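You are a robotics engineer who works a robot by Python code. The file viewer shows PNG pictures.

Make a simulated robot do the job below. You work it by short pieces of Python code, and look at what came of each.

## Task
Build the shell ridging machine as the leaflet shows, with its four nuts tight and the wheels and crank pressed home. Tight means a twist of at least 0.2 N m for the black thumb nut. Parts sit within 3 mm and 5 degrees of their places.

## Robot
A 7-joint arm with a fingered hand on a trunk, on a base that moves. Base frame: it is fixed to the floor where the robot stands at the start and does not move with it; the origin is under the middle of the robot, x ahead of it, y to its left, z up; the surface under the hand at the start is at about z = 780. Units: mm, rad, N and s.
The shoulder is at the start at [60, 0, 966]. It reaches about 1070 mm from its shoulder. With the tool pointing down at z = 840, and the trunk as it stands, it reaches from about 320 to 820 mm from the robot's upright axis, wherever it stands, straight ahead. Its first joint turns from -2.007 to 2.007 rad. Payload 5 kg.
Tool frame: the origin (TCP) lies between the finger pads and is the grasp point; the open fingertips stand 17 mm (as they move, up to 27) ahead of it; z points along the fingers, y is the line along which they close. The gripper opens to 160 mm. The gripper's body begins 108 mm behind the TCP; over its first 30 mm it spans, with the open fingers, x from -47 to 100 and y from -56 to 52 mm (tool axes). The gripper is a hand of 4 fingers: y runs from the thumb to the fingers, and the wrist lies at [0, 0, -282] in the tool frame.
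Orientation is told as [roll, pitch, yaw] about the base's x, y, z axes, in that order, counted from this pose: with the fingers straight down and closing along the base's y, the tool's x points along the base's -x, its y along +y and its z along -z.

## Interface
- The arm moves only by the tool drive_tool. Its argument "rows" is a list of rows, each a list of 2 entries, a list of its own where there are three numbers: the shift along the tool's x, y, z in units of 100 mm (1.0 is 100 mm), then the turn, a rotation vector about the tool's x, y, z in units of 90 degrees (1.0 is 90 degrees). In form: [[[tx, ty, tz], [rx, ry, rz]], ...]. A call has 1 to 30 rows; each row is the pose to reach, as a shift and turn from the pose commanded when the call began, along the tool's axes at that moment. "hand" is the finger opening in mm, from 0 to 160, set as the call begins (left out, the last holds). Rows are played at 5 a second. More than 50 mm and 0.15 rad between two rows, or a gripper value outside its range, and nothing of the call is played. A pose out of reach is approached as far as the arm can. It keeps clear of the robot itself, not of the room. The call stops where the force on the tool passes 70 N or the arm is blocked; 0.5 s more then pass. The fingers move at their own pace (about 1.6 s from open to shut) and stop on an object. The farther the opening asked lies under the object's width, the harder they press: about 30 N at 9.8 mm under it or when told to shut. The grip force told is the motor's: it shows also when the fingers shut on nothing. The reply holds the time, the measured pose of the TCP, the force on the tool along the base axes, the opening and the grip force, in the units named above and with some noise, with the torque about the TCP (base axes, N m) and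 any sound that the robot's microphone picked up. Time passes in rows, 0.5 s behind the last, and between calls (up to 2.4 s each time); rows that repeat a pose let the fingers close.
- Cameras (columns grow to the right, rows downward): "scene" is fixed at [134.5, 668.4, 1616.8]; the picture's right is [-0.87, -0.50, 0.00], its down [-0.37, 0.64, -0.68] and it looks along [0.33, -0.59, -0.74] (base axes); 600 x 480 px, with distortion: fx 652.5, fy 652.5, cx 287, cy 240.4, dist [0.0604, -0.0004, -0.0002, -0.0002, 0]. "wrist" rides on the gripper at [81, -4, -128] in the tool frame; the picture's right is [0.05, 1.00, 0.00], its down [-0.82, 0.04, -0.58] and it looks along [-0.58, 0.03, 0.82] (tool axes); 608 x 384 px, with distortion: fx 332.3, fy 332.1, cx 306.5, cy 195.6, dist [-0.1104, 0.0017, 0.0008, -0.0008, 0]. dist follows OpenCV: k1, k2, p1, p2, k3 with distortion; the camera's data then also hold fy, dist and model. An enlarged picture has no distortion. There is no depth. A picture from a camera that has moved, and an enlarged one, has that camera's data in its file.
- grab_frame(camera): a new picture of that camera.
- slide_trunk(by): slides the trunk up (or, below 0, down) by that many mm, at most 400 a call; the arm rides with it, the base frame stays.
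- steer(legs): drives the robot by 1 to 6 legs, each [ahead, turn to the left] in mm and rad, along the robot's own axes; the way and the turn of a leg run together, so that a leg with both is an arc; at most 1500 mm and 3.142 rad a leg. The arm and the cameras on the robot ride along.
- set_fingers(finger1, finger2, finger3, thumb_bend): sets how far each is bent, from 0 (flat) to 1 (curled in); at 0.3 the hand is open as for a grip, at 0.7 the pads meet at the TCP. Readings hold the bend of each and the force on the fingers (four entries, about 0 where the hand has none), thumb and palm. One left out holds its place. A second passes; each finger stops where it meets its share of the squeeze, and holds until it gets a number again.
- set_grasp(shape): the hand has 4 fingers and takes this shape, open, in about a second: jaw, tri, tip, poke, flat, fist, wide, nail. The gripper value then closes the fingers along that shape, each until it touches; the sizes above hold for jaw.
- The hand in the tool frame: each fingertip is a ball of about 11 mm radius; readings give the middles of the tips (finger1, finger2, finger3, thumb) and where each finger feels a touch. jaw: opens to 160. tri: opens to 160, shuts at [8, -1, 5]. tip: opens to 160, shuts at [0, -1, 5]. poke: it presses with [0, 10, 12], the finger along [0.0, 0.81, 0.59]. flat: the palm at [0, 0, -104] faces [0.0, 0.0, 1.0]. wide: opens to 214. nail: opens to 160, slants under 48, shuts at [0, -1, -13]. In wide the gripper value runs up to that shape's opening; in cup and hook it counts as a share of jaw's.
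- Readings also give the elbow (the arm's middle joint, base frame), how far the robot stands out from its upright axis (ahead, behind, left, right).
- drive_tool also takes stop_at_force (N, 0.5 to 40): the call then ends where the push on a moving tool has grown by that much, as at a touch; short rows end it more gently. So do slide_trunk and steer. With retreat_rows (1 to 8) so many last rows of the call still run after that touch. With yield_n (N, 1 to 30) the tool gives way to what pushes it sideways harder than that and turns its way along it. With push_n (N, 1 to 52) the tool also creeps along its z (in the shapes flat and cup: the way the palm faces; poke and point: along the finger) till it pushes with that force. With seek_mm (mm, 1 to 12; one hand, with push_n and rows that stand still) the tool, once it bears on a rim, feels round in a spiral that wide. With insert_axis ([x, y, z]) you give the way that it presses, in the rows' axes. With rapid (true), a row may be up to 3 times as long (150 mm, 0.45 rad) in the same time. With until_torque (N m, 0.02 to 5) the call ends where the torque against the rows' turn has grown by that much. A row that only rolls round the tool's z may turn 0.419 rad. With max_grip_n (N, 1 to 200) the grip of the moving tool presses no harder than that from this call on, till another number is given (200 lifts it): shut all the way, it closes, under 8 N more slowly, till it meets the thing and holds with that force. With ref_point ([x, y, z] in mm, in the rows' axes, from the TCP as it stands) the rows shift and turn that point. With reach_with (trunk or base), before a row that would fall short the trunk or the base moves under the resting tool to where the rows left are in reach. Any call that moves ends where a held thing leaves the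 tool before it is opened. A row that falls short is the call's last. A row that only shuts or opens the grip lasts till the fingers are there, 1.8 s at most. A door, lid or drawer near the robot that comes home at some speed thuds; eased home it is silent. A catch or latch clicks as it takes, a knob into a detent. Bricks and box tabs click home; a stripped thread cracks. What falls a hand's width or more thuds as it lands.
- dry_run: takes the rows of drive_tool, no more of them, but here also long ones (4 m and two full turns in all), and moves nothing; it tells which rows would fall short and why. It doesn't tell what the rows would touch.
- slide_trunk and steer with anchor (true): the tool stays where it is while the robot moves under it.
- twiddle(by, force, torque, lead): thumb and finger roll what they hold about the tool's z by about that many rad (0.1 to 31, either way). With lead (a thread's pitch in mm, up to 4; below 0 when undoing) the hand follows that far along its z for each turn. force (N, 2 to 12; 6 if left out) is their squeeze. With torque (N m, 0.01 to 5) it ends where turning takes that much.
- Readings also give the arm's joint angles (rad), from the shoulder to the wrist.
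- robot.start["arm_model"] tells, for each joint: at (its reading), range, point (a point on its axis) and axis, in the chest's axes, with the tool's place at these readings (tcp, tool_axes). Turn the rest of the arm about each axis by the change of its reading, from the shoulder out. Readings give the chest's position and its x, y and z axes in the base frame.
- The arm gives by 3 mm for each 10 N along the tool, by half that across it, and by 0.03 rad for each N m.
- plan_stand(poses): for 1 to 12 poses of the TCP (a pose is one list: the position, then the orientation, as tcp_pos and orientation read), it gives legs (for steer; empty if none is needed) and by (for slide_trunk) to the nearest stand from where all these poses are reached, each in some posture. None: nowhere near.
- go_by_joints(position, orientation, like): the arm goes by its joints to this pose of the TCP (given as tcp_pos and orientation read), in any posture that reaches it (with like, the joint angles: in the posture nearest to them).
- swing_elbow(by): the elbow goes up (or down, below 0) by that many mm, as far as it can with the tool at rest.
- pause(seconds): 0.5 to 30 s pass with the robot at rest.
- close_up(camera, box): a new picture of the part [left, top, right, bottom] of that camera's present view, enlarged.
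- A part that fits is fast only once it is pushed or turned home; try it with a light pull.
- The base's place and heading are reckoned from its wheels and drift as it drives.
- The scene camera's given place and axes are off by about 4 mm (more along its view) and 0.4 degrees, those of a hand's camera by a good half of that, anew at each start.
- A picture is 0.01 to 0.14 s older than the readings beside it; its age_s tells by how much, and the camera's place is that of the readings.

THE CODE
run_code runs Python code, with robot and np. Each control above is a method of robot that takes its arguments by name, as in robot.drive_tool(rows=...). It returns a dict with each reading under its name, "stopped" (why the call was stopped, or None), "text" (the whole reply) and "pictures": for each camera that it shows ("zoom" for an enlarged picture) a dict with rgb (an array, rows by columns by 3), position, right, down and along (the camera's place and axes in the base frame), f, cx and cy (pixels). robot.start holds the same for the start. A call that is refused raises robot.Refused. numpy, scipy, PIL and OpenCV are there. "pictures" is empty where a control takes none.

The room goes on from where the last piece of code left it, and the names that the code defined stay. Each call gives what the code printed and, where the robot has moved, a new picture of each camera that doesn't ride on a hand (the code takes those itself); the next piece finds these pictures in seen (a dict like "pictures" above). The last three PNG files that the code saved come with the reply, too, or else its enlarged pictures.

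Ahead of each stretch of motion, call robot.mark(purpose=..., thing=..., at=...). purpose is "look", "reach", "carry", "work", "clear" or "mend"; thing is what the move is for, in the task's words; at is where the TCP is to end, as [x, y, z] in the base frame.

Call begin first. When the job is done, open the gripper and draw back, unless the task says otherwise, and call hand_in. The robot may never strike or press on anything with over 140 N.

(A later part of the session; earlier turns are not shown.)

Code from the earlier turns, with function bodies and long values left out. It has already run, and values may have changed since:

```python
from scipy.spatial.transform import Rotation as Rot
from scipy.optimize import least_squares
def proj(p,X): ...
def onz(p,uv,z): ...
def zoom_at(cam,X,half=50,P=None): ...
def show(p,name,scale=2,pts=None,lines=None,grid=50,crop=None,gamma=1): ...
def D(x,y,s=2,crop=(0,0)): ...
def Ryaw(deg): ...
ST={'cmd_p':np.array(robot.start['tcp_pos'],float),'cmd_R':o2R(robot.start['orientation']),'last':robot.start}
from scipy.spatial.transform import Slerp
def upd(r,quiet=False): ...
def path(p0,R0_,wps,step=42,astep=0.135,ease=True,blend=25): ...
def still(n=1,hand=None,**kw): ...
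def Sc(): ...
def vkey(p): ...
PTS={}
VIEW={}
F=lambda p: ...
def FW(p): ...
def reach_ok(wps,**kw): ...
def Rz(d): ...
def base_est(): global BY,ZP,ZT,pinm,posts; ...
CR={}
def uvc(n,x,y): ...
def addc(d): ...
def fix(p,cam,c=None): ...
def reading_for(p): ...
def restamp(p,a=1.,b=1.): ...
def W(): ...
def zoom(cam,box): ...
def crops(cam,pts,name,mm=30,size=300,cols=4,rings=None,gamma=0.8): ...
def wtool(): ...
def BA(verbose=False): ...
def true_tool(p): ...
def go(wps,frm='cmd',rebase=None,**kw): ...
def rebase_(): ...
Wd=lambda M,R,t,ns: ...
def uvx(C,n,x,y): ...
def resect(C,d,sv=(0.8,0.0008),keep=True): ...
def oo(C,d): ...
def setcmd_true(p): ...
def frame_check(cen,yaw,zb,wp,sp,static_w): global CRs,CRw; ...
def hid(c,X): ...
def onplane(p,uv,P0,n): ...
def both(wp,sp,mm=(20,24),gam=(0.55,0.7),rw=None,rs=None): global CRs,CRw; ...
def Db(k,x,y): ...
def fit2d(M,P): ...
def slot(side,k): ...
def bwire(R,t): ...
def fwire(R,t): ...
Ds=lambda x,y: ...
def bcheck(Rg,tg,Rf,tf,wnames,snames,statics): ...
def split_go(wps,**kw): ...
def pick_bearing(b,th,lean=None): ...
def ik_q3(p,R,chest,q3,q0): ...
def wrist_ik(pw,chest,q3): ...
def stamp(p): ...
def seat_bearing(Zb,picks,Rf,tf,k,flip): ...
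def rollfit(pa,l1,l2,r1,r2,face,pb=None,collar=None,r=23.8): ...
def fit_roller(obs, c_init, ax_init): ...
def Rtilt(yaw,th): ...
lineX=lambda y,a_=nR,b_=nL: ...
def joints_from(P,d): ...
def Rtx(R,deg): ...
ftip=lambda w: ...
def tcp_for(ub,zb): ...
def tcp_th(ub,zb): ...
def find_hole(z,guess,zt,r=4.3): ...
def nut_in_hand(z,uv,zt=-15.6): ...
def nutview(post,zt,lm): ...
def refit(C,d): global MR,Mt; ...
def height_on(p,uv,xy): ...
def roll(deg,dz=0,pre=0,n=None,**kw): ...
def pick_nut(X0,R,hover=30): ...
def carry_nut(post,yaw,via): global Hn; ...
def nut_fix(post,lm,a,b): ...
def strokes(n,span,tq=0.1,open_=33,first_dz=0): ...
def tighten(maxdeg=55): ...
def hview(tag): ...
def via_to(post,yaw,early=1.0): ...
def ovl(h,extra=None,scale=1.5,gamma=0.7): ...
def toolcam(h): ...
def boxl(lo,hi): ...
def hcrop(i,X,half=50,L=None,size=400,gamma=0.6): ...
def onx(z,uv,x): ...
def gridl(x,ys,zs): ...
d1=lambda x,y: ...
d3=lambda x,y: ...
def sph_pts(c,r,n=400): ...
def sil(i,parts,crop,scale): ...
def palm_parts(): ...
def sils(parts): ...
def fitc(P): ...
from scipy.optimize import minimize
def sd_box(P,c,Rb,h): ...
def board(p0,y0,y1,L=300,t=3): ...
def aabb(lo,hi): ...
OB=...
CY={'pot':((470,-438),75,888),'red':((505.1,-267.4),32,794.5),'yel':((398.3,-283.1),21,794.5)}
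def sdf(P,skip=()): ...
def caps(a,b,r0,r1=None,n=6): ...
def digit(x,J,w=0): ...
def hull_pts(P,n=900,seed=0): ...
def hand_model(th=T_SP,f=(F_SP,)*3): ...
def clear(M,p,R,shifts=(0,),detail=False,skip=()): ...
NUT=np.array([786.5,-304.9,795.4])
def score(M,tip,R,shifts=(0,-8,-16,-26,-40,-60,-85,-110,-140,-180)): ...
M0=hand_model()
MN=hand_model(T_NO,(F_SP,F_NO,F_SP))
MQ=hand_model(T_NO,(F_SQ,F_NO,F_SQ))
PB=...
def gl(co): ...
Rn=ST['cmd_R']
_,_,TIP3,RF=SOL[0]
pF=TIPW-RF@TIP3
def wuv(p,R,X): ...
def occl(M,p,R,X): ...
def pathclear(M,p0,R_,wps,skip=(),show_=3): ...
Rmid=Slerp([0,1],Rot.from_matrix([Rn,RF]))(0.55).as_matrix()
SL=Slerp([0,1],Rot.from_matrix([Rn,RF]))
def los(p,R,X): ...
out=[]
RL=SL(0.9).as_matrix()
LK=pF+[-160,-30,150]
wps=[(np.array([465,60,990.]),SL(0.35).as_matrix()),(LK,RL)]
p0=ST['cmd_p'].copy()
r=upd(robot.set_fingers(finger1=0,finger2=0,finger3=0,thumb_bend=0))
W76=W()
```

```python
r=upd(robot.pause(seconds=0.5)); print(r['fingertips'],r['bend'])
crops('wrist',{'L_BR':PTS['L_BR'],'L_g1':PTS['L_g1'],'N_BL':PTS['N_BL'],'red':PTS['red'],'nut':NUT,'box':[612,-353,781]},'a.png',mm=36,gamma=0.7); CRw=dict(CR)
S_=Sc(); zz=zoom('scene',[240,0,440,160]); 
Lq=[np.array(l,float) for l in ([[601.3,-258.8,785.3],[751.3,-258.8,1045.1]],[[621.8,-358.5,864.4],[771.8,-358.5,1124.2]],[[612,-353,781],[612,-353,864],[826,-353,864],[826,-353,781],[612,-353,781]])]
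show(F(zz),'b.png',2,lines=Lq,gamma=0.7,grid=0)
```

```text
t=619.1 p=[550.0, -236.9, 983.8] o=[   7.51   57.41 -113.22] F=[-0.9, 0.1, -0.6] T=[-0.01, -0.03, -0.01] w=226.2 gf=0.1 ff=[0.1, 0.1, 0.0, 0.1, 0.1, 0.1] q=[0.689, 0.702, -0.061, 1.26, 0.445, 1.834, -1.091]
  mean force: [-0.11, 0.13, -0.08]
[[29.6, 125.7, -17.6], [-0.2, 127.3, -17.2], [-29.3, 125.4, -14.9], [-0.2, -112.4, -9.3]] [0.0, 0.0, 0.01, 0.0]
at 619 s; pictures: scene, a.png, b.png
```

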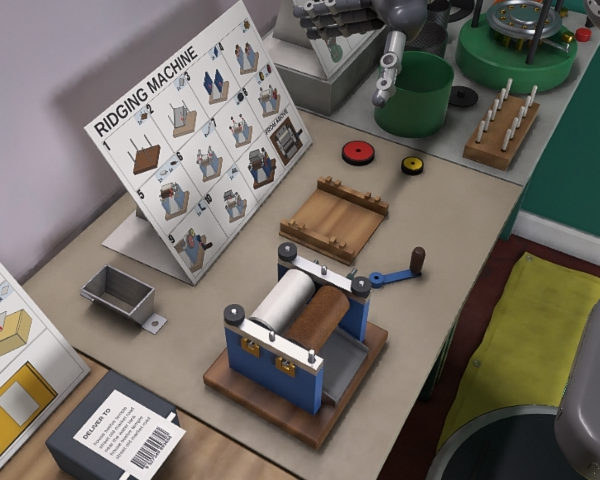

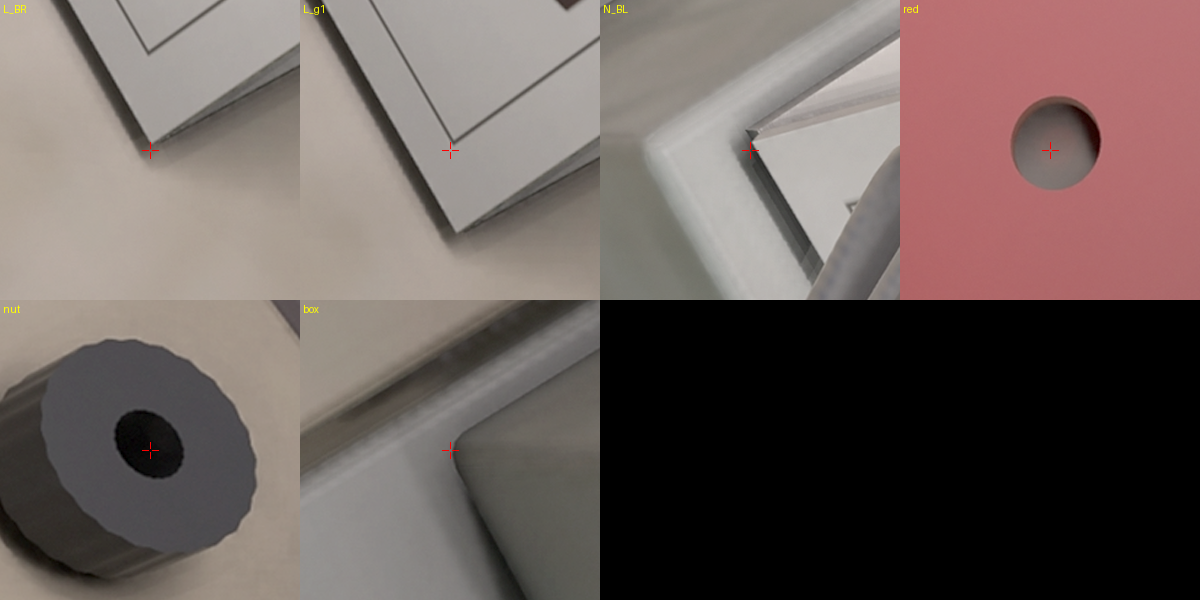

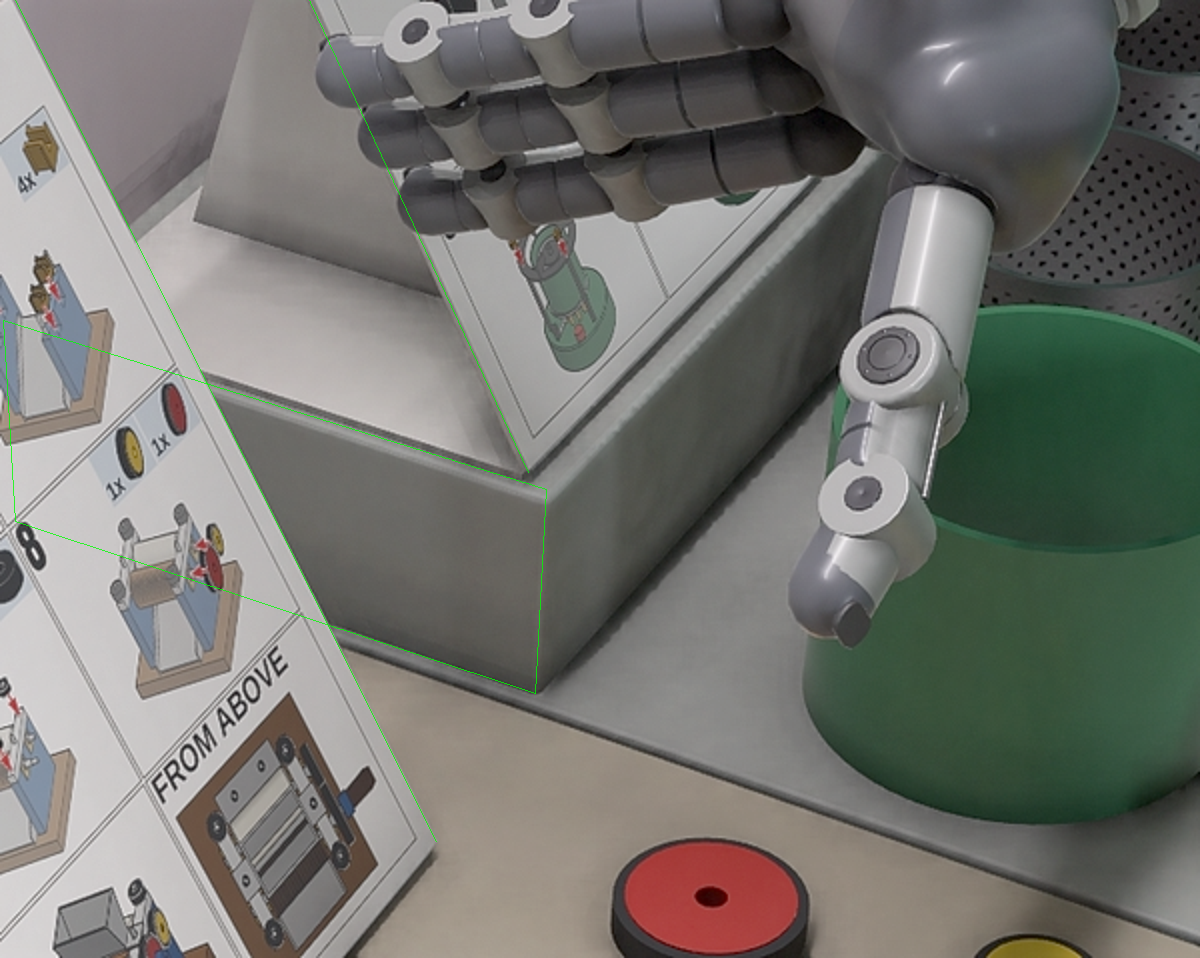

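```python
resect(CRw,{'L_BR':(152,144),'L_g1':(454,142),'red':(1056,143),'N_BL':(752,142)},keep=False)
tp,tR=true_tool(CRw['nut'][0]); print(tp,ST['cmd_p'],np.degrees(Rot.from_matrix(tR@RL.T).as_rotvec()))
NUT=onz(FW(CRw['nut'][0]),uvx(CRw,'nut',149.5,444),795.4); print(NUT); TIPW=NUT+[0,0,10.2]
tc=toolcam(dict(z=zz,p=tp,R=tR))
for nm,uv,x in (('thPIP',(888,354),16),('thDIP',(863,493),12),('thnail',(848,645),0),('f1DIP',(411,30),41),('f1nail',(325,38),30)): print(nm,np.round(onx(tc,D(*uv),x),1))
print(proj(tc,np.array(r['fingertips']))*2)
T_SP=[(-39,-110),(-75,-64),(-100,-31),(-112.4,-9.3)]; F_SP=[(39,-107),(78.5,-65.5),(107,-36),(125.7,-16)]
M0=hand_model(T_SP,(F_SP,)*3); M0['thumb']=np.vstack([M0['thumb'],[[0,-126,-1,4]]])
M0['box']=PB[(np.abs(PB[:,0])>46)|(PB[:,1]<-55)|(PB[:,1]>51)|(PB[:,2]>-109)|(PB[:,2]<-159)]*[1,1,1,0]+[0,0,0,-7]
TIP3=np.array([-29.5,125.5,-15.]); del OB['mach'],OB['plate']
best=None
for k in range(4):
    Rs=Rot.from_rotvec(np.random.default_rng(k).normal(size=3)*0.05*(k>0)).as_matrix()@RF
    o=minimize(lambda x:-score(M0,TIP3,Rot.from_rotvec(x).as_matrix()@Rs),np.zeros(3),method='Nelder-Mead',options=dict(initial_simplex=np.r_[np.zeros((1,3)),np.eye(3)*0.05],maxfev=200))
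    Rk=Rot.from_rotvec(o.x).as_matrix()@Rs; print(-o.fun,np.degrees(Rot.from_matrix(Rk@RF.T).as_rotvec()))
    if best is None or o.fun<best[0]: best=(o.fun,Rk)
RF2=best[1]; pF2=TIPW-RF2@TIP3
for k in clear(M0,pF2,RF2,(0,-8,-16,-26,-40,-60,-85,-110,-140,-180,-220),detail=True): print('   ',k)
```

```text
view [-0.46  0.61 -0.55] [ 0.01  0.   -0.01] res [ 0.19 -0.09 -0.06  0.17 -0.15 -0.04 -0.    0.01]
[ 549.08 -236.75  983.94] [ 549.89 -236.27  983.8 ] [-0.13 -0.26 -0.33]
[ 786.24 -304.86  795.4 ]
thPIP [ 16.  -77.1 -63.2]
thDIP [  12.  -103.4  -32.2]
thnail [   0.  -129.1   -2.1]
f1DIP [ 41.  111.  -36.2]
f1nail [ 30.  144.5 -19.5]
[[353.11  73.45]
 [389.99 132.64]
 [425.84 197.95]
 [831.89 592.03]]
6.850129218246735 [ 4.4   3.01 -0.2 ]
6.849674302295284 [ 4.6   2.97 -0.31]
6.850751249861332 [ 4.29  3.03 -0.15]
6.824690039594316 [ 4.03  3.09 -0.03]
    (('Lboard', 'thumb'), (6.9, [0, 0, 0]))
    (('Rboard', 'palm'), (6.9, [-8, 0, 0]))
    (('wall', 'f1'), (6.9, [0, 0, 0]))
    (('pot', 'box'), (6.9, [-180, 0, 0]))
    (('Rbox', 'box'), (7.4, [0, 0, 0]))
    (('Rboard', 'box'), (8.4, [-26, 0, 0]))
    (('Rbox', 'palm'), (9.6, [0, 0, 0]))
    (('pot', 'palm'), (11.7, [-180, 0, 0]))
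at 619 s; pictures: none, as the robot has not moved
```

```python
for k,x in (('f1',30),('f2',0),('f3',-30)): M0[k]=np.vstack([digit(x,F_SP),[[x,141,-12,3]]])
TIPW=NUT+[-1.5,0,10.3]
o=minimize(lambda x:-score(M0,TIP3,Rot.from_rotvec(x).as_matrix()@RF2,(0,-8,-16,-26,-40,-60,-85,-110)),np.zeros(3),method='Nelder-Mead',options=dict(initial_simplex=np.r_[np.zeros((1,3)),np.eye(3)*0.03],maxfev=250))
RF3=Rot.from_rotvec(o.x).as_matrix()@RF2; pF3=TIPW-RF3@TIP3; print(-o.fun,np.degrees(o.x),pF3)
for k in clear(M0,pF3,RF3,(0,-8,-16,-26,-40,-60,-85,-110),detail=True): print('   ',k)
ST['cmd_p'],ST['cmd_R']=tp.copy(),tR.copy()
wps=[(pF3+[-125,-4,70],RF3,30),(pF3+[-45,0,24],RF3,20)]
pathclear(M0,tp,tR,wps,show_=5)
mn=min(min(clear(M0,p,R).values()) for p,R in path(tp,tR,wps,12,0.06,False))
if mn>10:
    r=split_go(wps,hold=2); print(r['fingertips'])
    w=W(); show(w,'a.png',2,gamma=0.7,pts=[NUT,PTS['L_BR'],PTS['L_g1']])
    zz=zoom('scene',[215,0,415,160]); tp,tR=true_tool(w)
    show(F(zz),'b.png',2,lines=Lq,pts=tp+np.array(r['fingertips'])@tR.T,gamma=0.7,grid=0)
```

```text
6.052946886350128 [-5.77 -2.91  3.43] [ 704.61 -205.37  828.65]
    (('Rboard', 'palm'), (6.1, [-8, 0, 0]))
    (('Rbox', 'box'), (6.1, [-26, 0, 0]))
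    (('wall', 'f1'), (6.1, [0, 0, 0]))
    (('cradle', 'thumb'), (6.1, [-110, 0, 0]))
    (('Lboard', 'thumb'), (6.2, [0, 0, 0]))
    (('Rbox', 'palm'), (6.7, [-26, 0, 0]))
    (('Rboard', 'box'), (6.9, [-26, 0, 0]))
    (('pot', 'wrist'), (9.2, [-110, 0, 0]))
   (16.0, 'Lboard', [643.0, -206.0, 862.0])
   (29.5, 'Rboard', [558.0, -228.0, 958.0])
t=621.6 p=[659.3, -202.9, 851.4] o=[  -4.58   59.13 -132.3 ] F=[-0.6, 0.2, -0.4] T=[0.0, -0.01, -0.02] w=226.2 gf=0.0 ff=[0.0, 0.0, 0.1, 0.0, 0.1, 0.1] q=[0.543, 0.99, -0.099, 1.108, 0.728, 1.567, -0.874]
  mean force: [0.4, -0.1, -0.18] | joints allow a turn about the tool's z of: [4.189, -2.967]
[[29.7, 126.8, -16.9], [-0.2, 127.3, -17.2], [-29.3, 125.4, -14.9], [-0.2, -112.4, -9.3]]
at 622 s; pictures: scene, a.png, b.png
```

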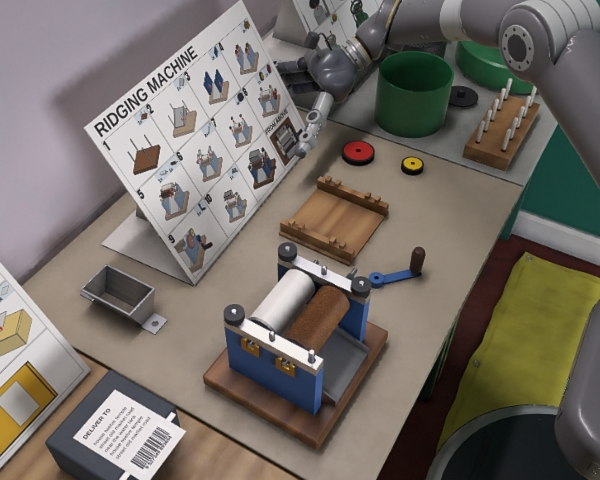

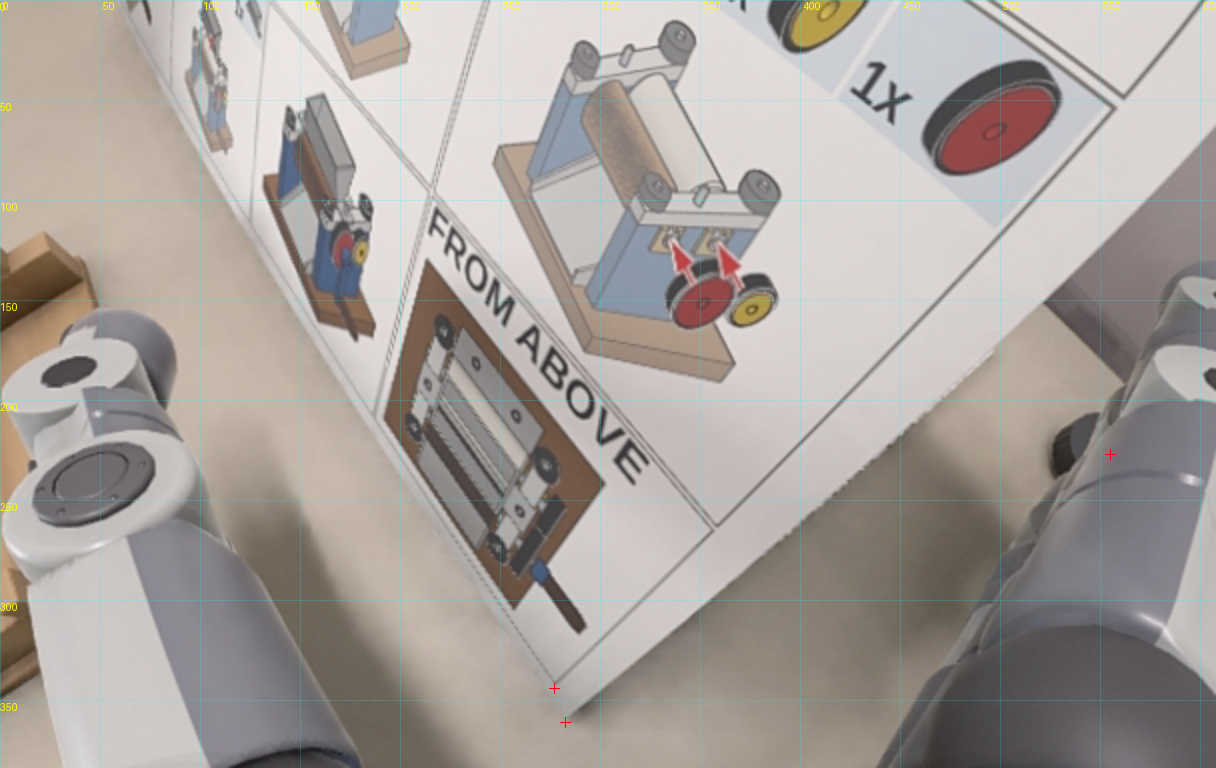

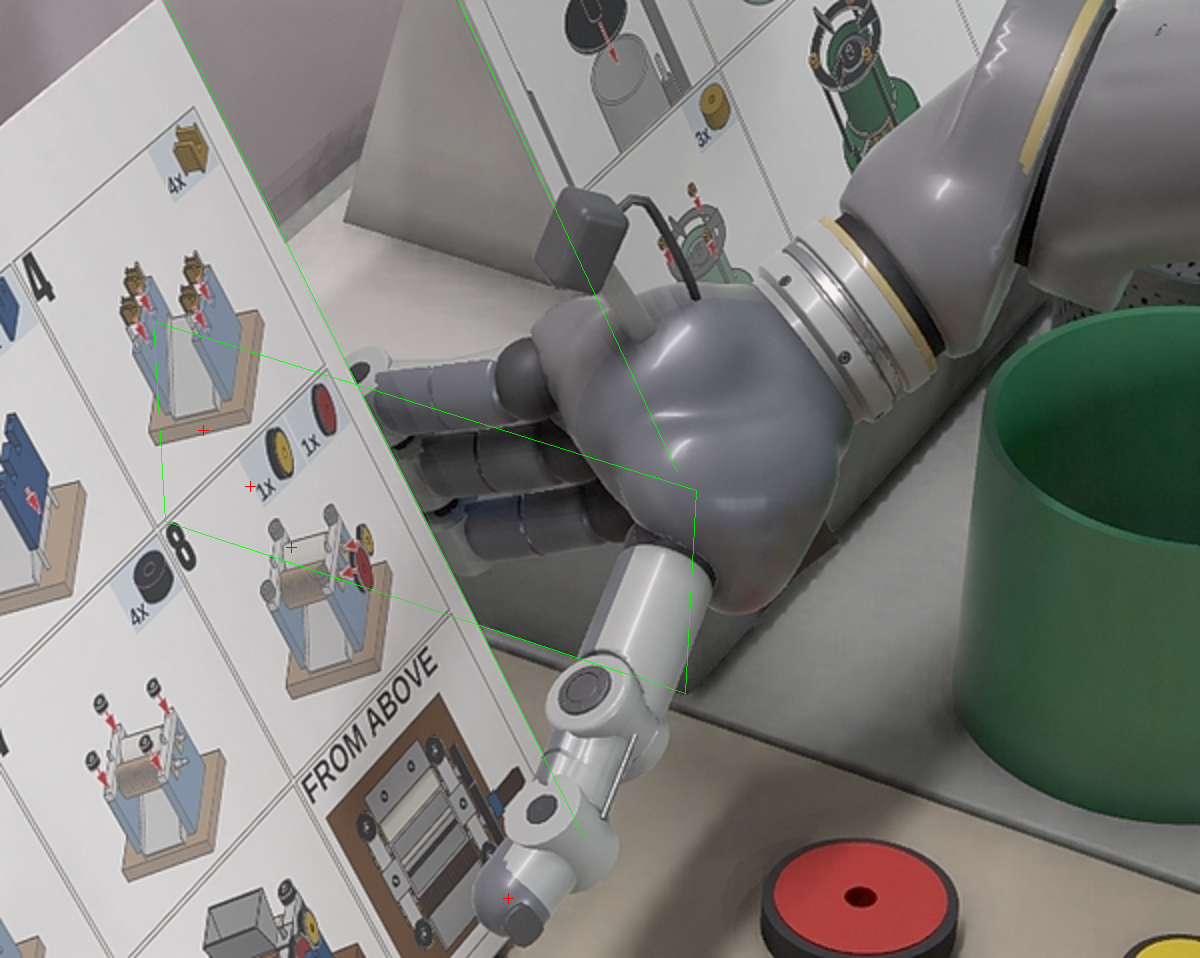

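```python
crops('wrist',{'L_BR':PTS['L_BR'],'L_g1':PTS['L_g1'],'nut':NUT},'a.png',mm=36,gamma=0.7); CRw=dict(CR)
print(true_tool(CRw['nut'][0]),ST['cmd_p'])
```

```text
(array([ 659.34, -202.84,  851.54]), array([[ 0.34,  0.78,  0.52],
       [ 0.38, -0.62,  0.69],
       [ 0.86, -0.04, -0.51]])) [ 659.61 -205.37  852.65]
at 622 s; pictures: a.png
```

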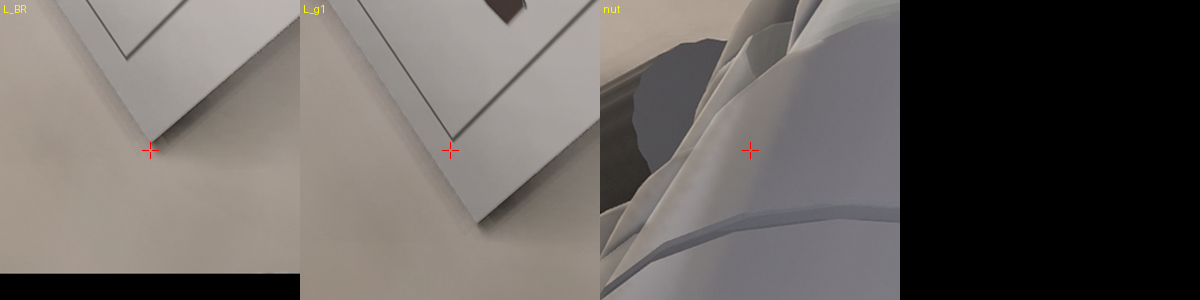

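```python
resect(CRw,{'L_BR':(151,143),'L_g1':(453,140)},keep=False); VC=VIEW[vkey(CRw['nut'][0])].copy()
tp,tR=true_tool(CRw['nut'][0]); print(tp,np.degrees(Rot.from_matrix(tR@RF3.T).as_rotvec()))
ST['cmd_p']=(ST['cmd_p']+tp)/2
r=go([(pF3+[-10,0,11],RF3,8),(pF3+[0,0,5],RF3,5)],ease=False,hold=2,stop_at_force=2.5)
def tipnow():
    w=W(); VIEW[vkey(w)]=VC; tp,tR=true_tool(w); T=tp+np.array(ST['last']['fingertips'])@tR.T
    print('tcp',tp,'f3',T[2],'ori err',np.degrees(Rot.from_matrix(tR@RF3.T).as_rotvec())); return w,tp,tR,T
w,tp,tR,T=tipnow(); print(clear(M0,tp,tR,detail=True)[:5])
show(FW(w),'a.png',2,gamma=0.6,pts=[NUT,PTS['L_BR'],PTS['L_g1']])
zz=zoom('scene',[215,0,415,160]); show(F(zz),'b.png',2,lines=Lq,pts=T,gamma=0.7,grid=0)
```

```text
view [-0.21  0.84 -0.25] [0.01 0.   0.  ] res [ 0.12 -0.18 -0.14  0.23]
[ 658.63 -203.42  851.41] [-0.18  0.03  0.17]
t=624.1 p=[706.1, -204.1, 833.3] o=[  -4.64   59.07 -132.3 ] F=[0.4, -0.1, 1.0] T=[-0.02, -0.01, -0.04] w=226.2 gf=0.0 ff=[0.1, 0.0, 0.0, 0.1, 0.0, 0.1] q=[0.518, 1.148, -0.105, 0.843, 0.717, 1.588, -0.768]
  mean force: [-0.18, -0.15, -0.19] | joints allow a turn about the tool's z of: [3.84, -2.618]
tcp [ 704.95 -204.35  833.36] f3 [ 785.4  -303.44  810.71] ori err [-0.21  0.13  0.19]
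[(('wall', 'f1'), (5.4, [0, 0, 0])), (('Rboard', 'palm'), (7.2, [0, 0, 0])), (('Rbox', 'box'), (7.6, [0, 0, 0])), (('Lboard', 'thumb'), (8.4, [0, 0, 0])), (('Rbox', 'palm'), (10.5, [0, 0, 0]))]
at 624 s; pictures: scene, a.png, b.png
```

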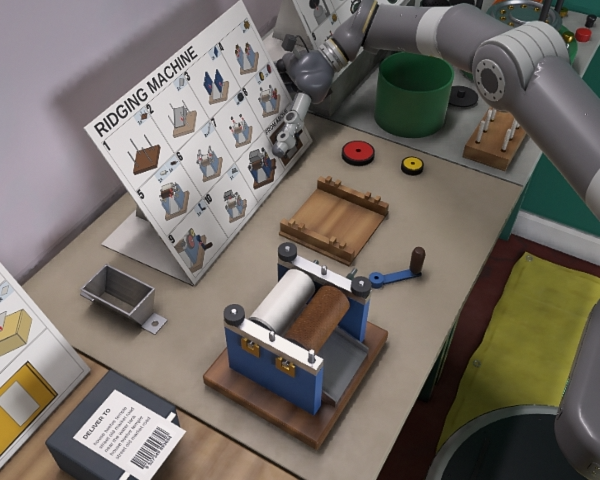

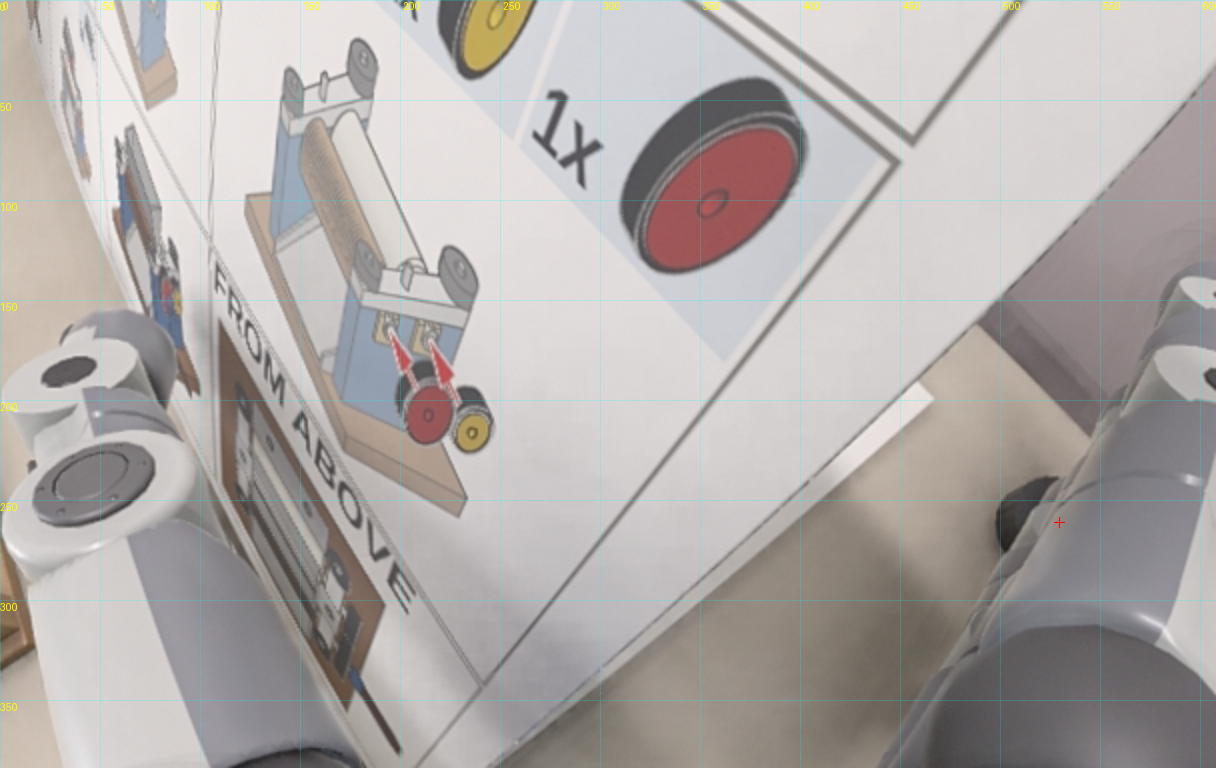

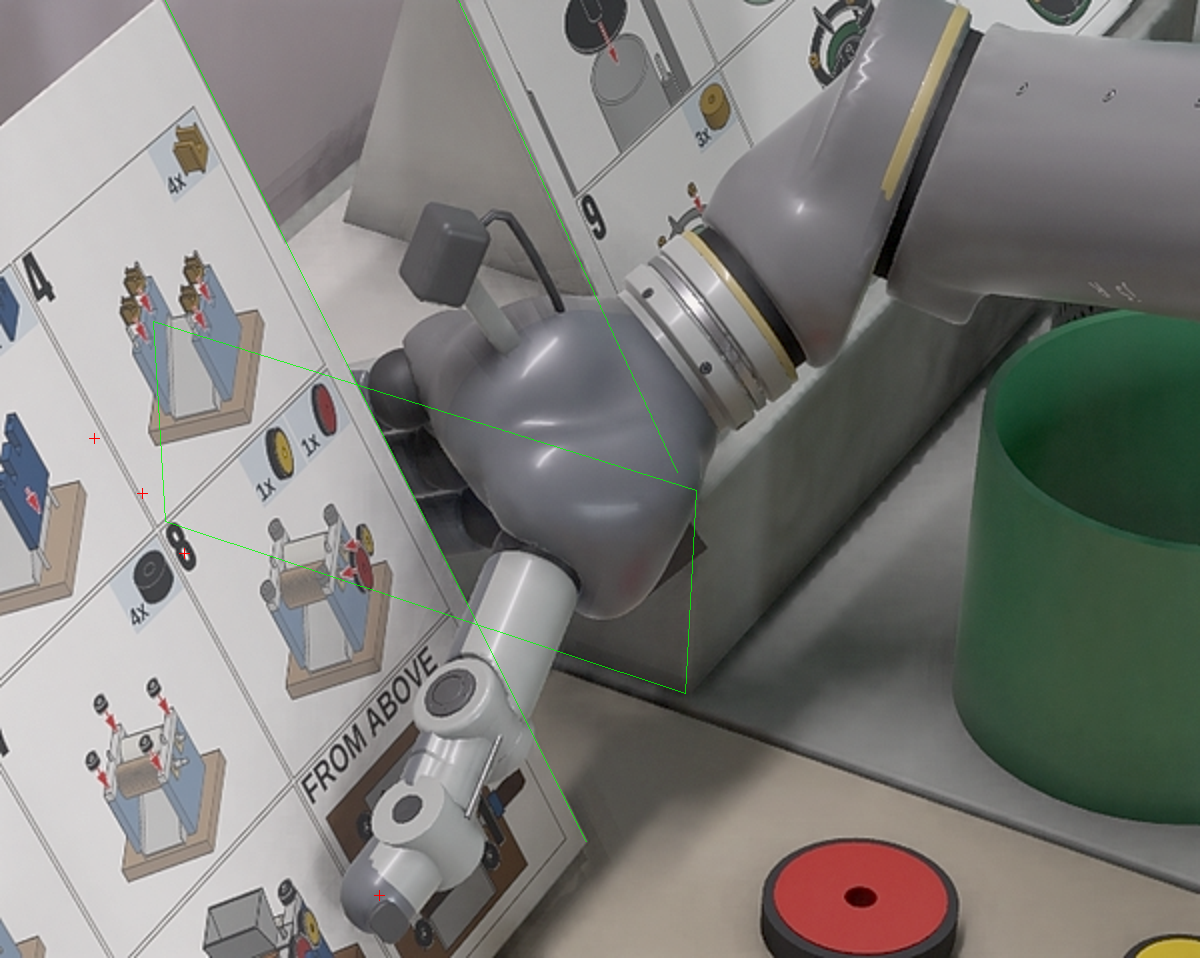

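```python
dn=lambda:[float(v) for v in ST['cmd_R'].T@np.array([0,0,-1.])]
r=go([(pF3+[0,-0.7,0.5],RF3,3)],ease=False)
r=still(4,push_n=2.5,insert_axis=dn()); print(r['touch'],r['fingertips'])
w,tp,tR,T=tipnow()
NE=np.array([566,-294,805.7])
def dragpath(Re,Rm=None):
    Rm=Slerp([0,1],Rot.from_matrix([RF3,Re]))(0.35).as_matrix()
    return [(np.array([735,-303.5,805.7])-RF3@TIP3,RF3),(np.array([670,-301,805.7])-Rm@TIP3,Rm),(NE-Re@TIP3,Re)]
def sc2(x):
    Re=Rot.from_rotvec(x).as_matrix()@RF3; w_=dragpath(Re); v=1e9
    for p,R in path(*w_[0],w_[1:],20,0.06,False):
        c=clear(M0,p,R); c['table']+=6; c['Lfoot']+=6; v=min(v,min(c.values()))
    return -min(v,14)+3*np.linalg.norm(x)
o=minimize(sc2,np.zeros(3),method='Nelder-Mead',options=dict(initial_simplex=np.r_[np.zeros((1,3)),np.eye(3)*0.1],maxfev=150))
RE=Rot.from_rotvec(o.x).as_matrix()@RF3; print(o.fun,np.degrees(o.x))
pathclear(M0,pF3,RF3,dragpath(RE),show_=7)
```

```text
t=625.0 p=[704.6, -203.4, 828.8] o=[  -4.64   59.13 -132.3 ] F=[0.6, -0.3, 0.8] T=[-0.03, -0.02, -0.02] w=226.2 gf=0.1 ff=[0.0, 0.0, 0.2, 0.1, 0.1, 0.0] q=[0.522, 1.154, -0.101, 0.846, 0.721, 1.583, -0.775]
  joints allow a turn about the tool's z of: [3.84, -2.618]
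t=626.3 p=[704.4, -204.0, 824.6] o=[  -4.35   59.24 -132.24] F=[-1.8, 0.2, 0.5] T=[-0.06, -0.03, -0.01] w=226.2 gf=0.2 ff=[0.1, 0.1, 0.5, 0.0, 0.1, 0.1] q=[0.522, 1.159, -0.101, 0.845, 0.723, 1.58, -0.777]
  mean force: [-0.17, 0.01, 0.48] | touch: [-, -, [-40.2, 129.4, -16.8], -] | joints allow a turn about the tool's z of: [3.84, -2.618]
[None, None, [-40.2, 129.4, -16.8], None] [[29.7, 126.8, -16.9], [-0.2, 127.3, -17.2], [-30.6, 129.9, -19.7], [-0.2, -112.4, -9.3]]
tcp [ 703.97 -204.69  824.48] f3 [ 784.89 -310.5   803.18] ori err [-0.18 -0.04  0.08]
-13.075526613851135 [10.12 13.18 -5.96]
   (6.1, 'Rbox', [693.0, -205.0, 829.0])
   (13.4, 'table', [564.0, -198.0, 849.0])
at 626 s; pictures: scene
```

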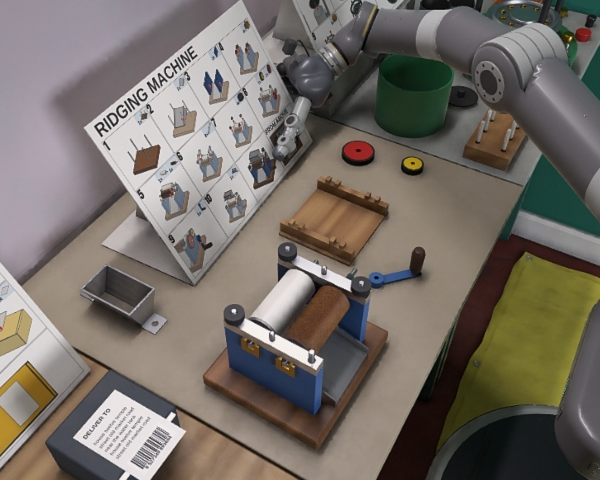

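```python
w=W(); VIEW[vkey(w)]=VC
z=zoom_at('wrist',NUT,55,FW(w)); VIEW[vkey(z)]=VC
ring=lambda c,r,zz_:np.array([[c[0]+r*np.cos(a),c[1]+r*np.sin(a),zz_] for a in np.linspace(0,2*np.pi,40)])
show(FW(z),'a.png',2,gamma=0.45,lines=[ring(NUT,12,795.4),ring(NUT,12,781.1)],pts=[T[2]],grid=0)
print(ST['last']['text'])
```

```text
time_s: 626.3
tcp_pos: [704.4, -204.0, 824.6]
orientation: [-0.076, 1.034, -2.308]
force: [-1.8, 0.2, 0.5]
mean force: [-0.17, 0.01, 0.48]
ft_torque: [-0.06, -0.03, -0.01]
gripper_width: 226.2
gripper_force: 0.2
shape: fingers
bend: [0.0, 0.0, 0.0, 0.0]
finger forces: [0.1, 0.1, 0.5, 0.0, 0.1, 0.1]
fingertips: [[29.7, 126.8, -16.9], [-0.2, 127.3, -17.2], [-30.6, 129.9, -19.7], [-0.2, -112.4, -9.3]]
touch: [-, -, [-40.2, 129.4, -16.8], -]
joint angles: [0.522, 1.159, -0.101, 0.845, 0.723, 1.58, -0.777]
elbow: [249.1, -188.5, 1094.9]
joints allow a turn about the tool's z of: [3.84, -2.618]
trunk travel left (down, up): [-584.0, 406.0]
robot x, y, heading: [-128.1, 1.5, -0.002]
stands out: [952.0, 302.0, 345.0, 465.0]
chest position: [-128.8, -0.1, 978.3]
chest axes: [[1.0, -0.0011, -0.0001], [0.0011, 1.0, 0.0001], [0.0001, -0.0001, 1.0]]
at 626 s; pictures: a.png
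```

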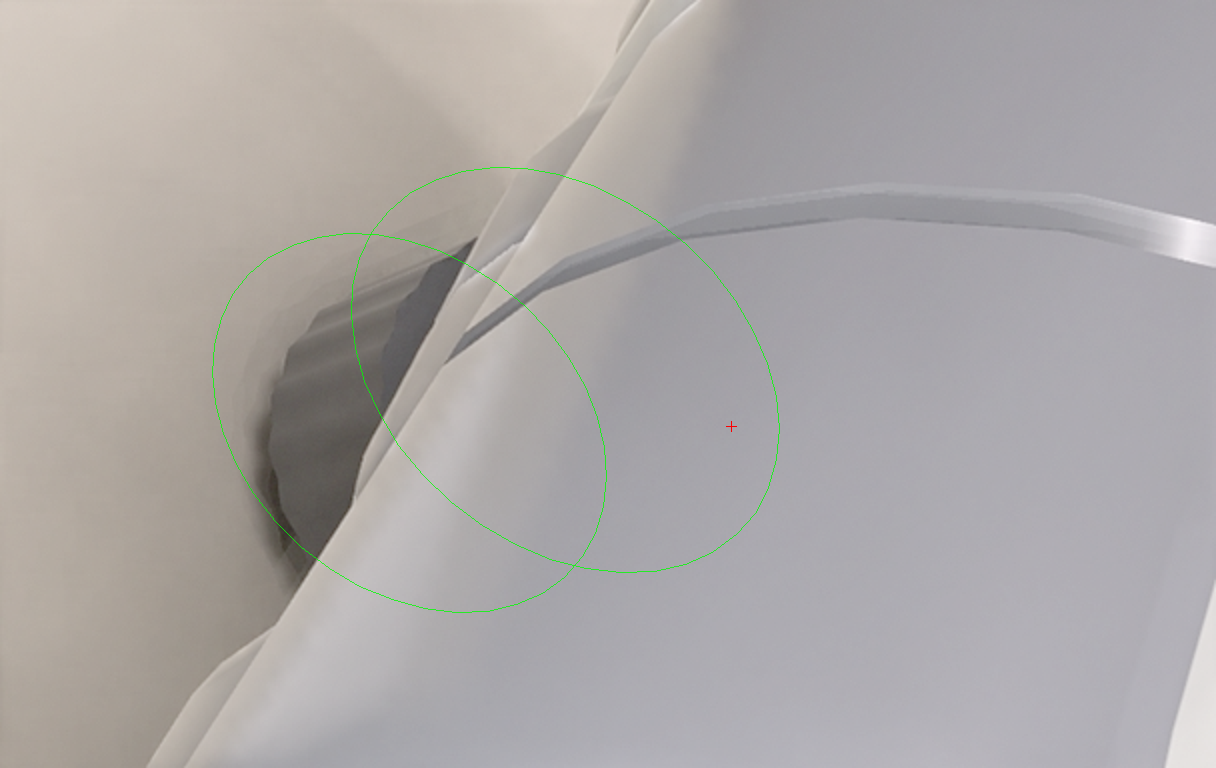

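```python
zf=FW(z)
B=[D(*q) for q in [(315,312),(290,350),(274,395),(268,450),(277,520),(300,578)]]; Tt=[D(*q) for q in [(475,238),(430,265),(402,305),(385,350),(383,390)]]
Pb=np.array([onz(zf,q,781.1) for q in B]); Pt=np.array([onz(zf,q,795.4) for q in Tt]); print(Pb,Pt)
for P in (Pb,Pt):
    s=least_squares(lambda c:np.linalg.norm(P[:,:2]-c,axis=1)-12,[784,-310]); print(s.x,s.fun)
from scipy.spatial import cKDTree
def nutres(x):
    Rn_=Rot.from_rotvec([x[2],x[3],0]).as_matrix(); a=np.linspace(0,2*np.pi,720)
    b=np.c_[12*np.cos(a),12*np.sin(a),0*a]@Rn_.T; zlow=b[:,2].min(); c=np.array([x[0],x[1],781.1-zlow]); b=b+c; t=b+14.3*Rn_[:,2]
    return np.r_[cKDTree(proj(zf,b)).query(B)[0],cKDTree(proj(zf,t)).query(Tt)[0]],c,Rn_
for x0 in ([784,-310,0,0],[784,-310,0.15,0],[784,-310,-0.15,0],[784,-310,0,0.15],[784,-310,0,-0.15]):
    s=least_squares(lambda x:nutres(x)[0],x0,diff_step=None,x_scale=[1,1,.05,.05],method='trf',jac='3-point'); print(s.x[:2],np.degrees(s.x[2:]),s.cost)
```

```text
[[ 787.14 -297.    781.1 ]
 [ 783.84 -297.6   781.1 ]
 [ 780.67 -298.82  781.1 ]
 [ 777.52 -300.8   781.1 ]
 [ 774.42 -303.9   781.1 ]
 [ 772.66 -307.01  781.1 ]] [[ 788.5  -297.02  795.4 ]
 [ 784.97 -296.42  795.4 ]
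 [ 781.62 -296.93  795.4 ]
 [ 778.59 -298.    795.4 ]
 [ 776.53 -299.41  795.4 ]]
[ 785.03 -309.52] [ 0.69 -0.02 -0.44 -0.5   0.    0.62]
[ 784.57 -308.42] [ 0.06  0.01 -0.13  0.01  0.07]
[ 785.18 -309.32] [-3.42 -3.45] 51.41464411575676
[ 785.18 -309.32] [-3.42 -3.45] 51.414644004414605
[ 785.28 -309.26] [-3.17 -4.03] 51.54346042918965
[ 785.28 -309.26] [-3.17 -4.03] 51.54346033865142
[ 785.18 -309.32] [-3.42 -3.45] 51.41464394782776
at 626 s; pictures: none, as the robot has not moved
```

```python
ST['cmd_p'],ST['cmd_R']=tp.copy(),tR.copy()
TIP3b=np.array([-30.6,129.9,-19.7]); t0_=tp+tR@TIP3b
wps=[(t0_+[-10,0.7,-1]-RF3@TIP3b,RF3,5),(t0_+[-60,5,-1]-RF3@TIP3b,RF3,10)]
pathclear(M0,tp,tR,wps,show_=5); print(clear(M0,tp,tR,(0,-10,-25),detail=True)[:5])
robot.mark(purpose='work',thing='nut',at=list(map(float,NE-RE@TIP3b)))
r=go(wps,ease=False); print(r['fingertips'])
w,tp,tR,T=tipnow()
Ne=np.r_[T[2][:2],795.4]
z=zoom_at('wrist',Ne,55,FW(w)); VIEW[vkey(z)]=VC
show(FW(z),'a.png',2,gamma=0.45,lines=[ring(Ne,12,795.4),ring(Ne,12,781.1)],pts=[T[2]],grid=0)
show(FW(w),'b.png',2,gamma=0.6,pts=[NUT,Ne])
```

```text
(1.8, 'Rbox', [699.0, -204.0, 824.0])
   (5.8, 'cradle', [644.0, -200.0, 824.0])
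   (8.9, 'table', [654.0, -200.0, 824.0])
[(('Rbox', 'box'), (2.3, [0, 0, 0])), (('Lboard', 'thumb'), (4.6, [0, 0, 0])), (('Rbox', 'palm'), (4.9, [0, 0, 0])), (('wall', 'f1'), (6.6, [0, 0, 0])), (('Rboard', 'palm'), (6.8, [-10, 0, 0]))]
t=628.2 p=[643.0, -199.9, 825.9] o=[  -3.72   59.3  -131.55] F=[1.1, -0.8, 3.2] T=[-0.33, -0.33, 0.04] w=226.2 gf=2.0 ff=[0.0, 0.1, 3.6, 0.0, 0.1, 0.1] q=[0.565, 0.983, -0.072, 1.192, 0.749, 1.517, -0.937]
  touch: [-, -, [-38.3, 123.5, -11.0], -] | joints allow a turn about the tool's z of: [4.189, -2.967]
[[29.7, 126.8, -16.9], [-0.2, 127.3, -17.2], [-29.9, 124.2, -14.8], [-0.2, -112.4, -9.3]]
tcp [ 642.16 -200.36  825.91] f3 [ 721.64 -299.01  803.76] ori err [-0.4  -0.37  0.15]
at 628 s; pictures: scene, a.png, b.png
```

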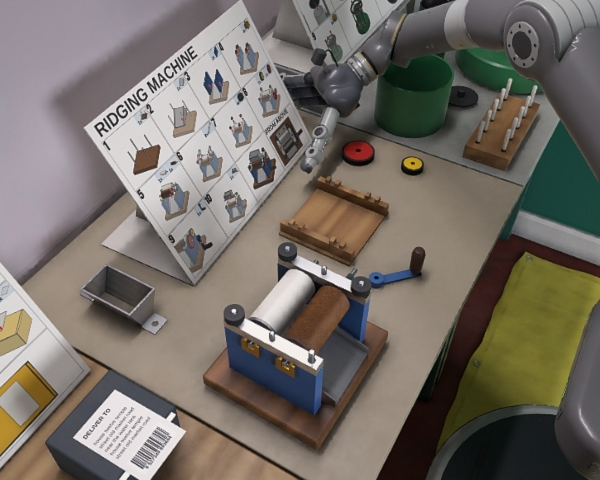

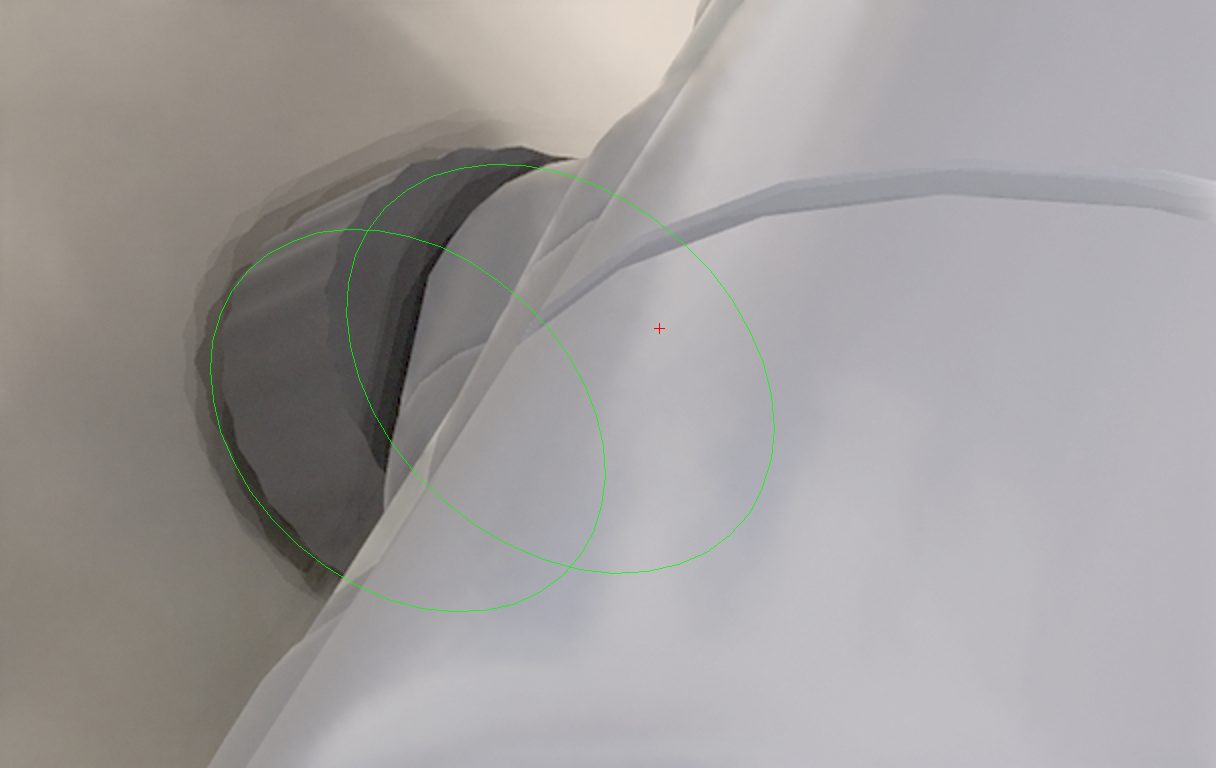

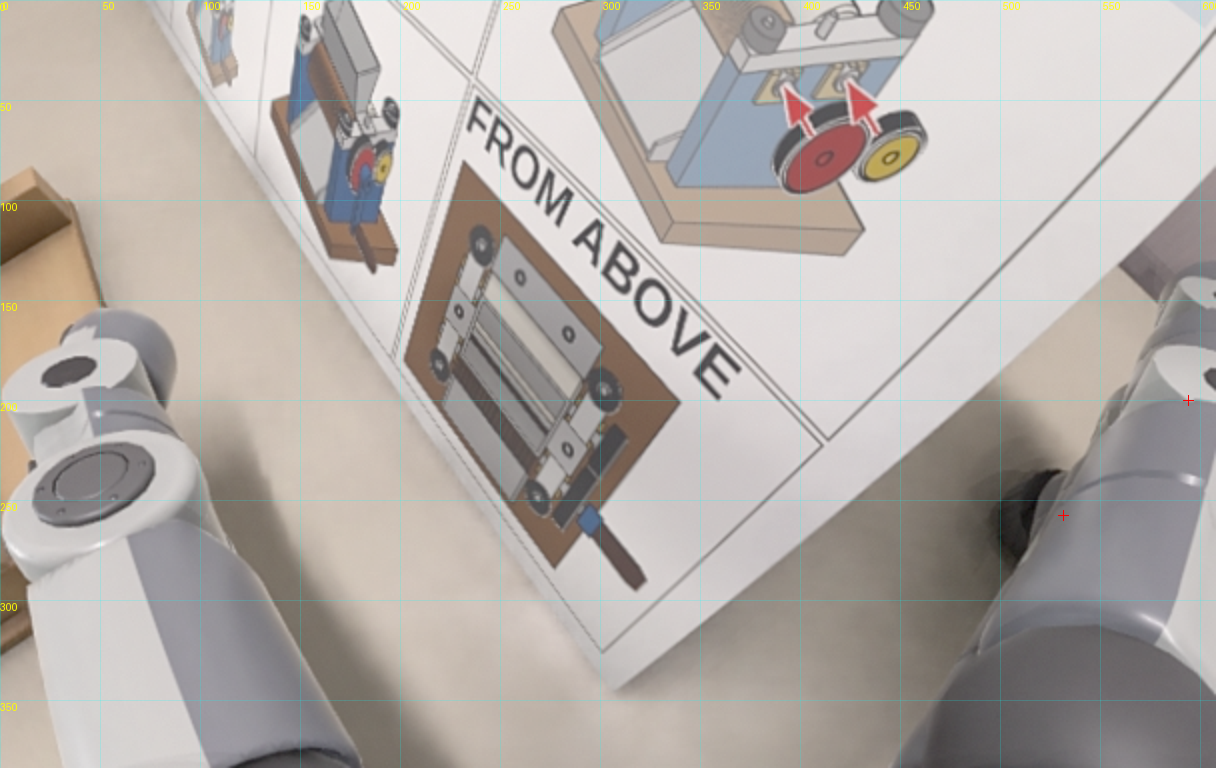

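```python
out=[]
for x in range(552,584,4):
    for y in (-255,-265,-275,-285,-295):
        for yaw in range(-10,26,3):
            R=Ryaw(yaw); p=np.array([x,y,779.])
            c1=clear(MN,p,R,[np.array([0,0,h_]) for h_ in (0,30)],skip=('table',)); c2=clear(MQ,p+[0,0,10],R,skip=('table',))
            out.append((round(min(min(c1.values()),min(c2.values())),1),x,y,yaw,min(c1,key=c1.get)))
out.sort(key=lambda o:-o[0]); print(out[:8])
NE=np.array([out[0][1],out[0][2],0.]); NE[1]=min(NE[1],-278)
TIP3b=np.array([-29.9,124.2,-14.8]); tc0=ST['cmd_p']+ST['cmd_R']@TIP3b; print(tc0); zc=tc0[2]+0.3; NE[2]=zc
Rm1=Slerp([0,1],Rot.from_matrix([RF3,RE]))(0.5).as_matrix()
wps=[(np.array([660,-296,zc])-Rm1@TIP3b,Rm1,13),(np.array([600,-289,zc])-RE@TIP3b,RE,13),(NE-RE@TIP3b,RE,11)]
pathclear(M0,tp,tR,[(w_[0]+[0,0,1.5],w_[1]) for w_ in wps],show_=6)
for w_ in wps: print(clear(M0,w_[0]+[0,0,1.5],w_[1],detail=True)[:4])
```

```text
[(np.float64(9.9), 564, -285, 14, 'red'), (np.float64(9.8), 568, -285, 14, 'Rbox'), (np.float64(9.7), 568, -295, 11, 'red'), (np.float64(9.5), 568, -295, 14, 'Rbox'), (np.float64(9.2), 564, -285, 11, 'cradle'), (np.float64(9.2), 564, -295, 11, 'red'), (np.float64(9.2), 568, -285, 11, 'cradle'), (np.float64(8.6), 564, -295, 8, 'red')]
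[ 723.22 -298.33  800.52]
   (9.7, 'cradle', [631.0, -199.0, 830.0])
   (10.2, 'table', [563.0, -193.0, 852.0])
   (11.0, 'Lboard', [619.0, -199.0, 833.0])
[(('table', 'f3'), (10.5, [0, 0, 0])), (('Lboard', 'f1'), (12.1, [0, 0, 0])), (('Lboard', 'f2'), (20.5, [0, 0, 0])), (('pot', 'wrist'), (23.8, [0, 0, 0]))]
[(('table', 'f3'), (10.3, [0, 0, 0])), (('Lboard', 'f1'), (10.6, [0, 0, 0])), (('Lboard', 'f2'), (16.5, [0, 0, 0])), (('pot', 'box'), (20.9, [0, 0, 0]))]
[(('table', 'f3'), (10.3, [0, 0, 0])), (('red', 'f3'), (13.6, [0, 0, 0])), (('Lboard', 'f1'), (28.2, [0, 0, 0])), (('pot', 'box'), (30.7, [0, 0, 0]))]
at 628 s; pictures: none, as the robot has not moved
```

```python
zc=801.1; NE=np.array([566,-287,zc])
wps=[(np.array([660,-296,zc])-Rm1@TIP3b,Rm1,13),(np.array([600,-290,zc])-RE@TIP3b,RE,13),(NE-RE@TIP3b,RE,11)]
r=split_go(wps); print(r['fingertips'])
w,tp,tR,T=tipnow()
Ne=np.r_[T[2][:2],795.4]
z=zoom_at('scene',Ne,50,F(Sc())); show(F(z),'a.png',2,gamma=0.6,lines=[ring(Ne,12,795.4)],grid=0)
```

```text
t=631.3 p=[507.6, -187.2, 860.9] o=[ -32.83   53.63 -161.92] F=[-0.2, -0.2, 0.6] T=[-0.17, -0.09, 0.07] w=226.2 gf=0.7 ff=[0.0, 0.0, 1.5, 0.0, 0.0, 0.0] q=[0.644, 0.71, -0.108, 1.632, 0.661, 1.621, -0.871]
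  touch: [-, -, [-37.2, 139.1, -20.3], -] | joints allow a turn about the tool's z of: [4.712, -3.491]
[[29.7, 126.8, -16.9], [-0.2, 127.3, -17.2], [-29.3, 131.9, -21.7], [-0.2, -112.4, -9.3]]
tcp [ 506.65 -187.64  860.79] f3 [ 568.94 -296.24  805.54] ori err [10.   13.08 -5.68]
at 631 s; pictures: scene, a.png
```

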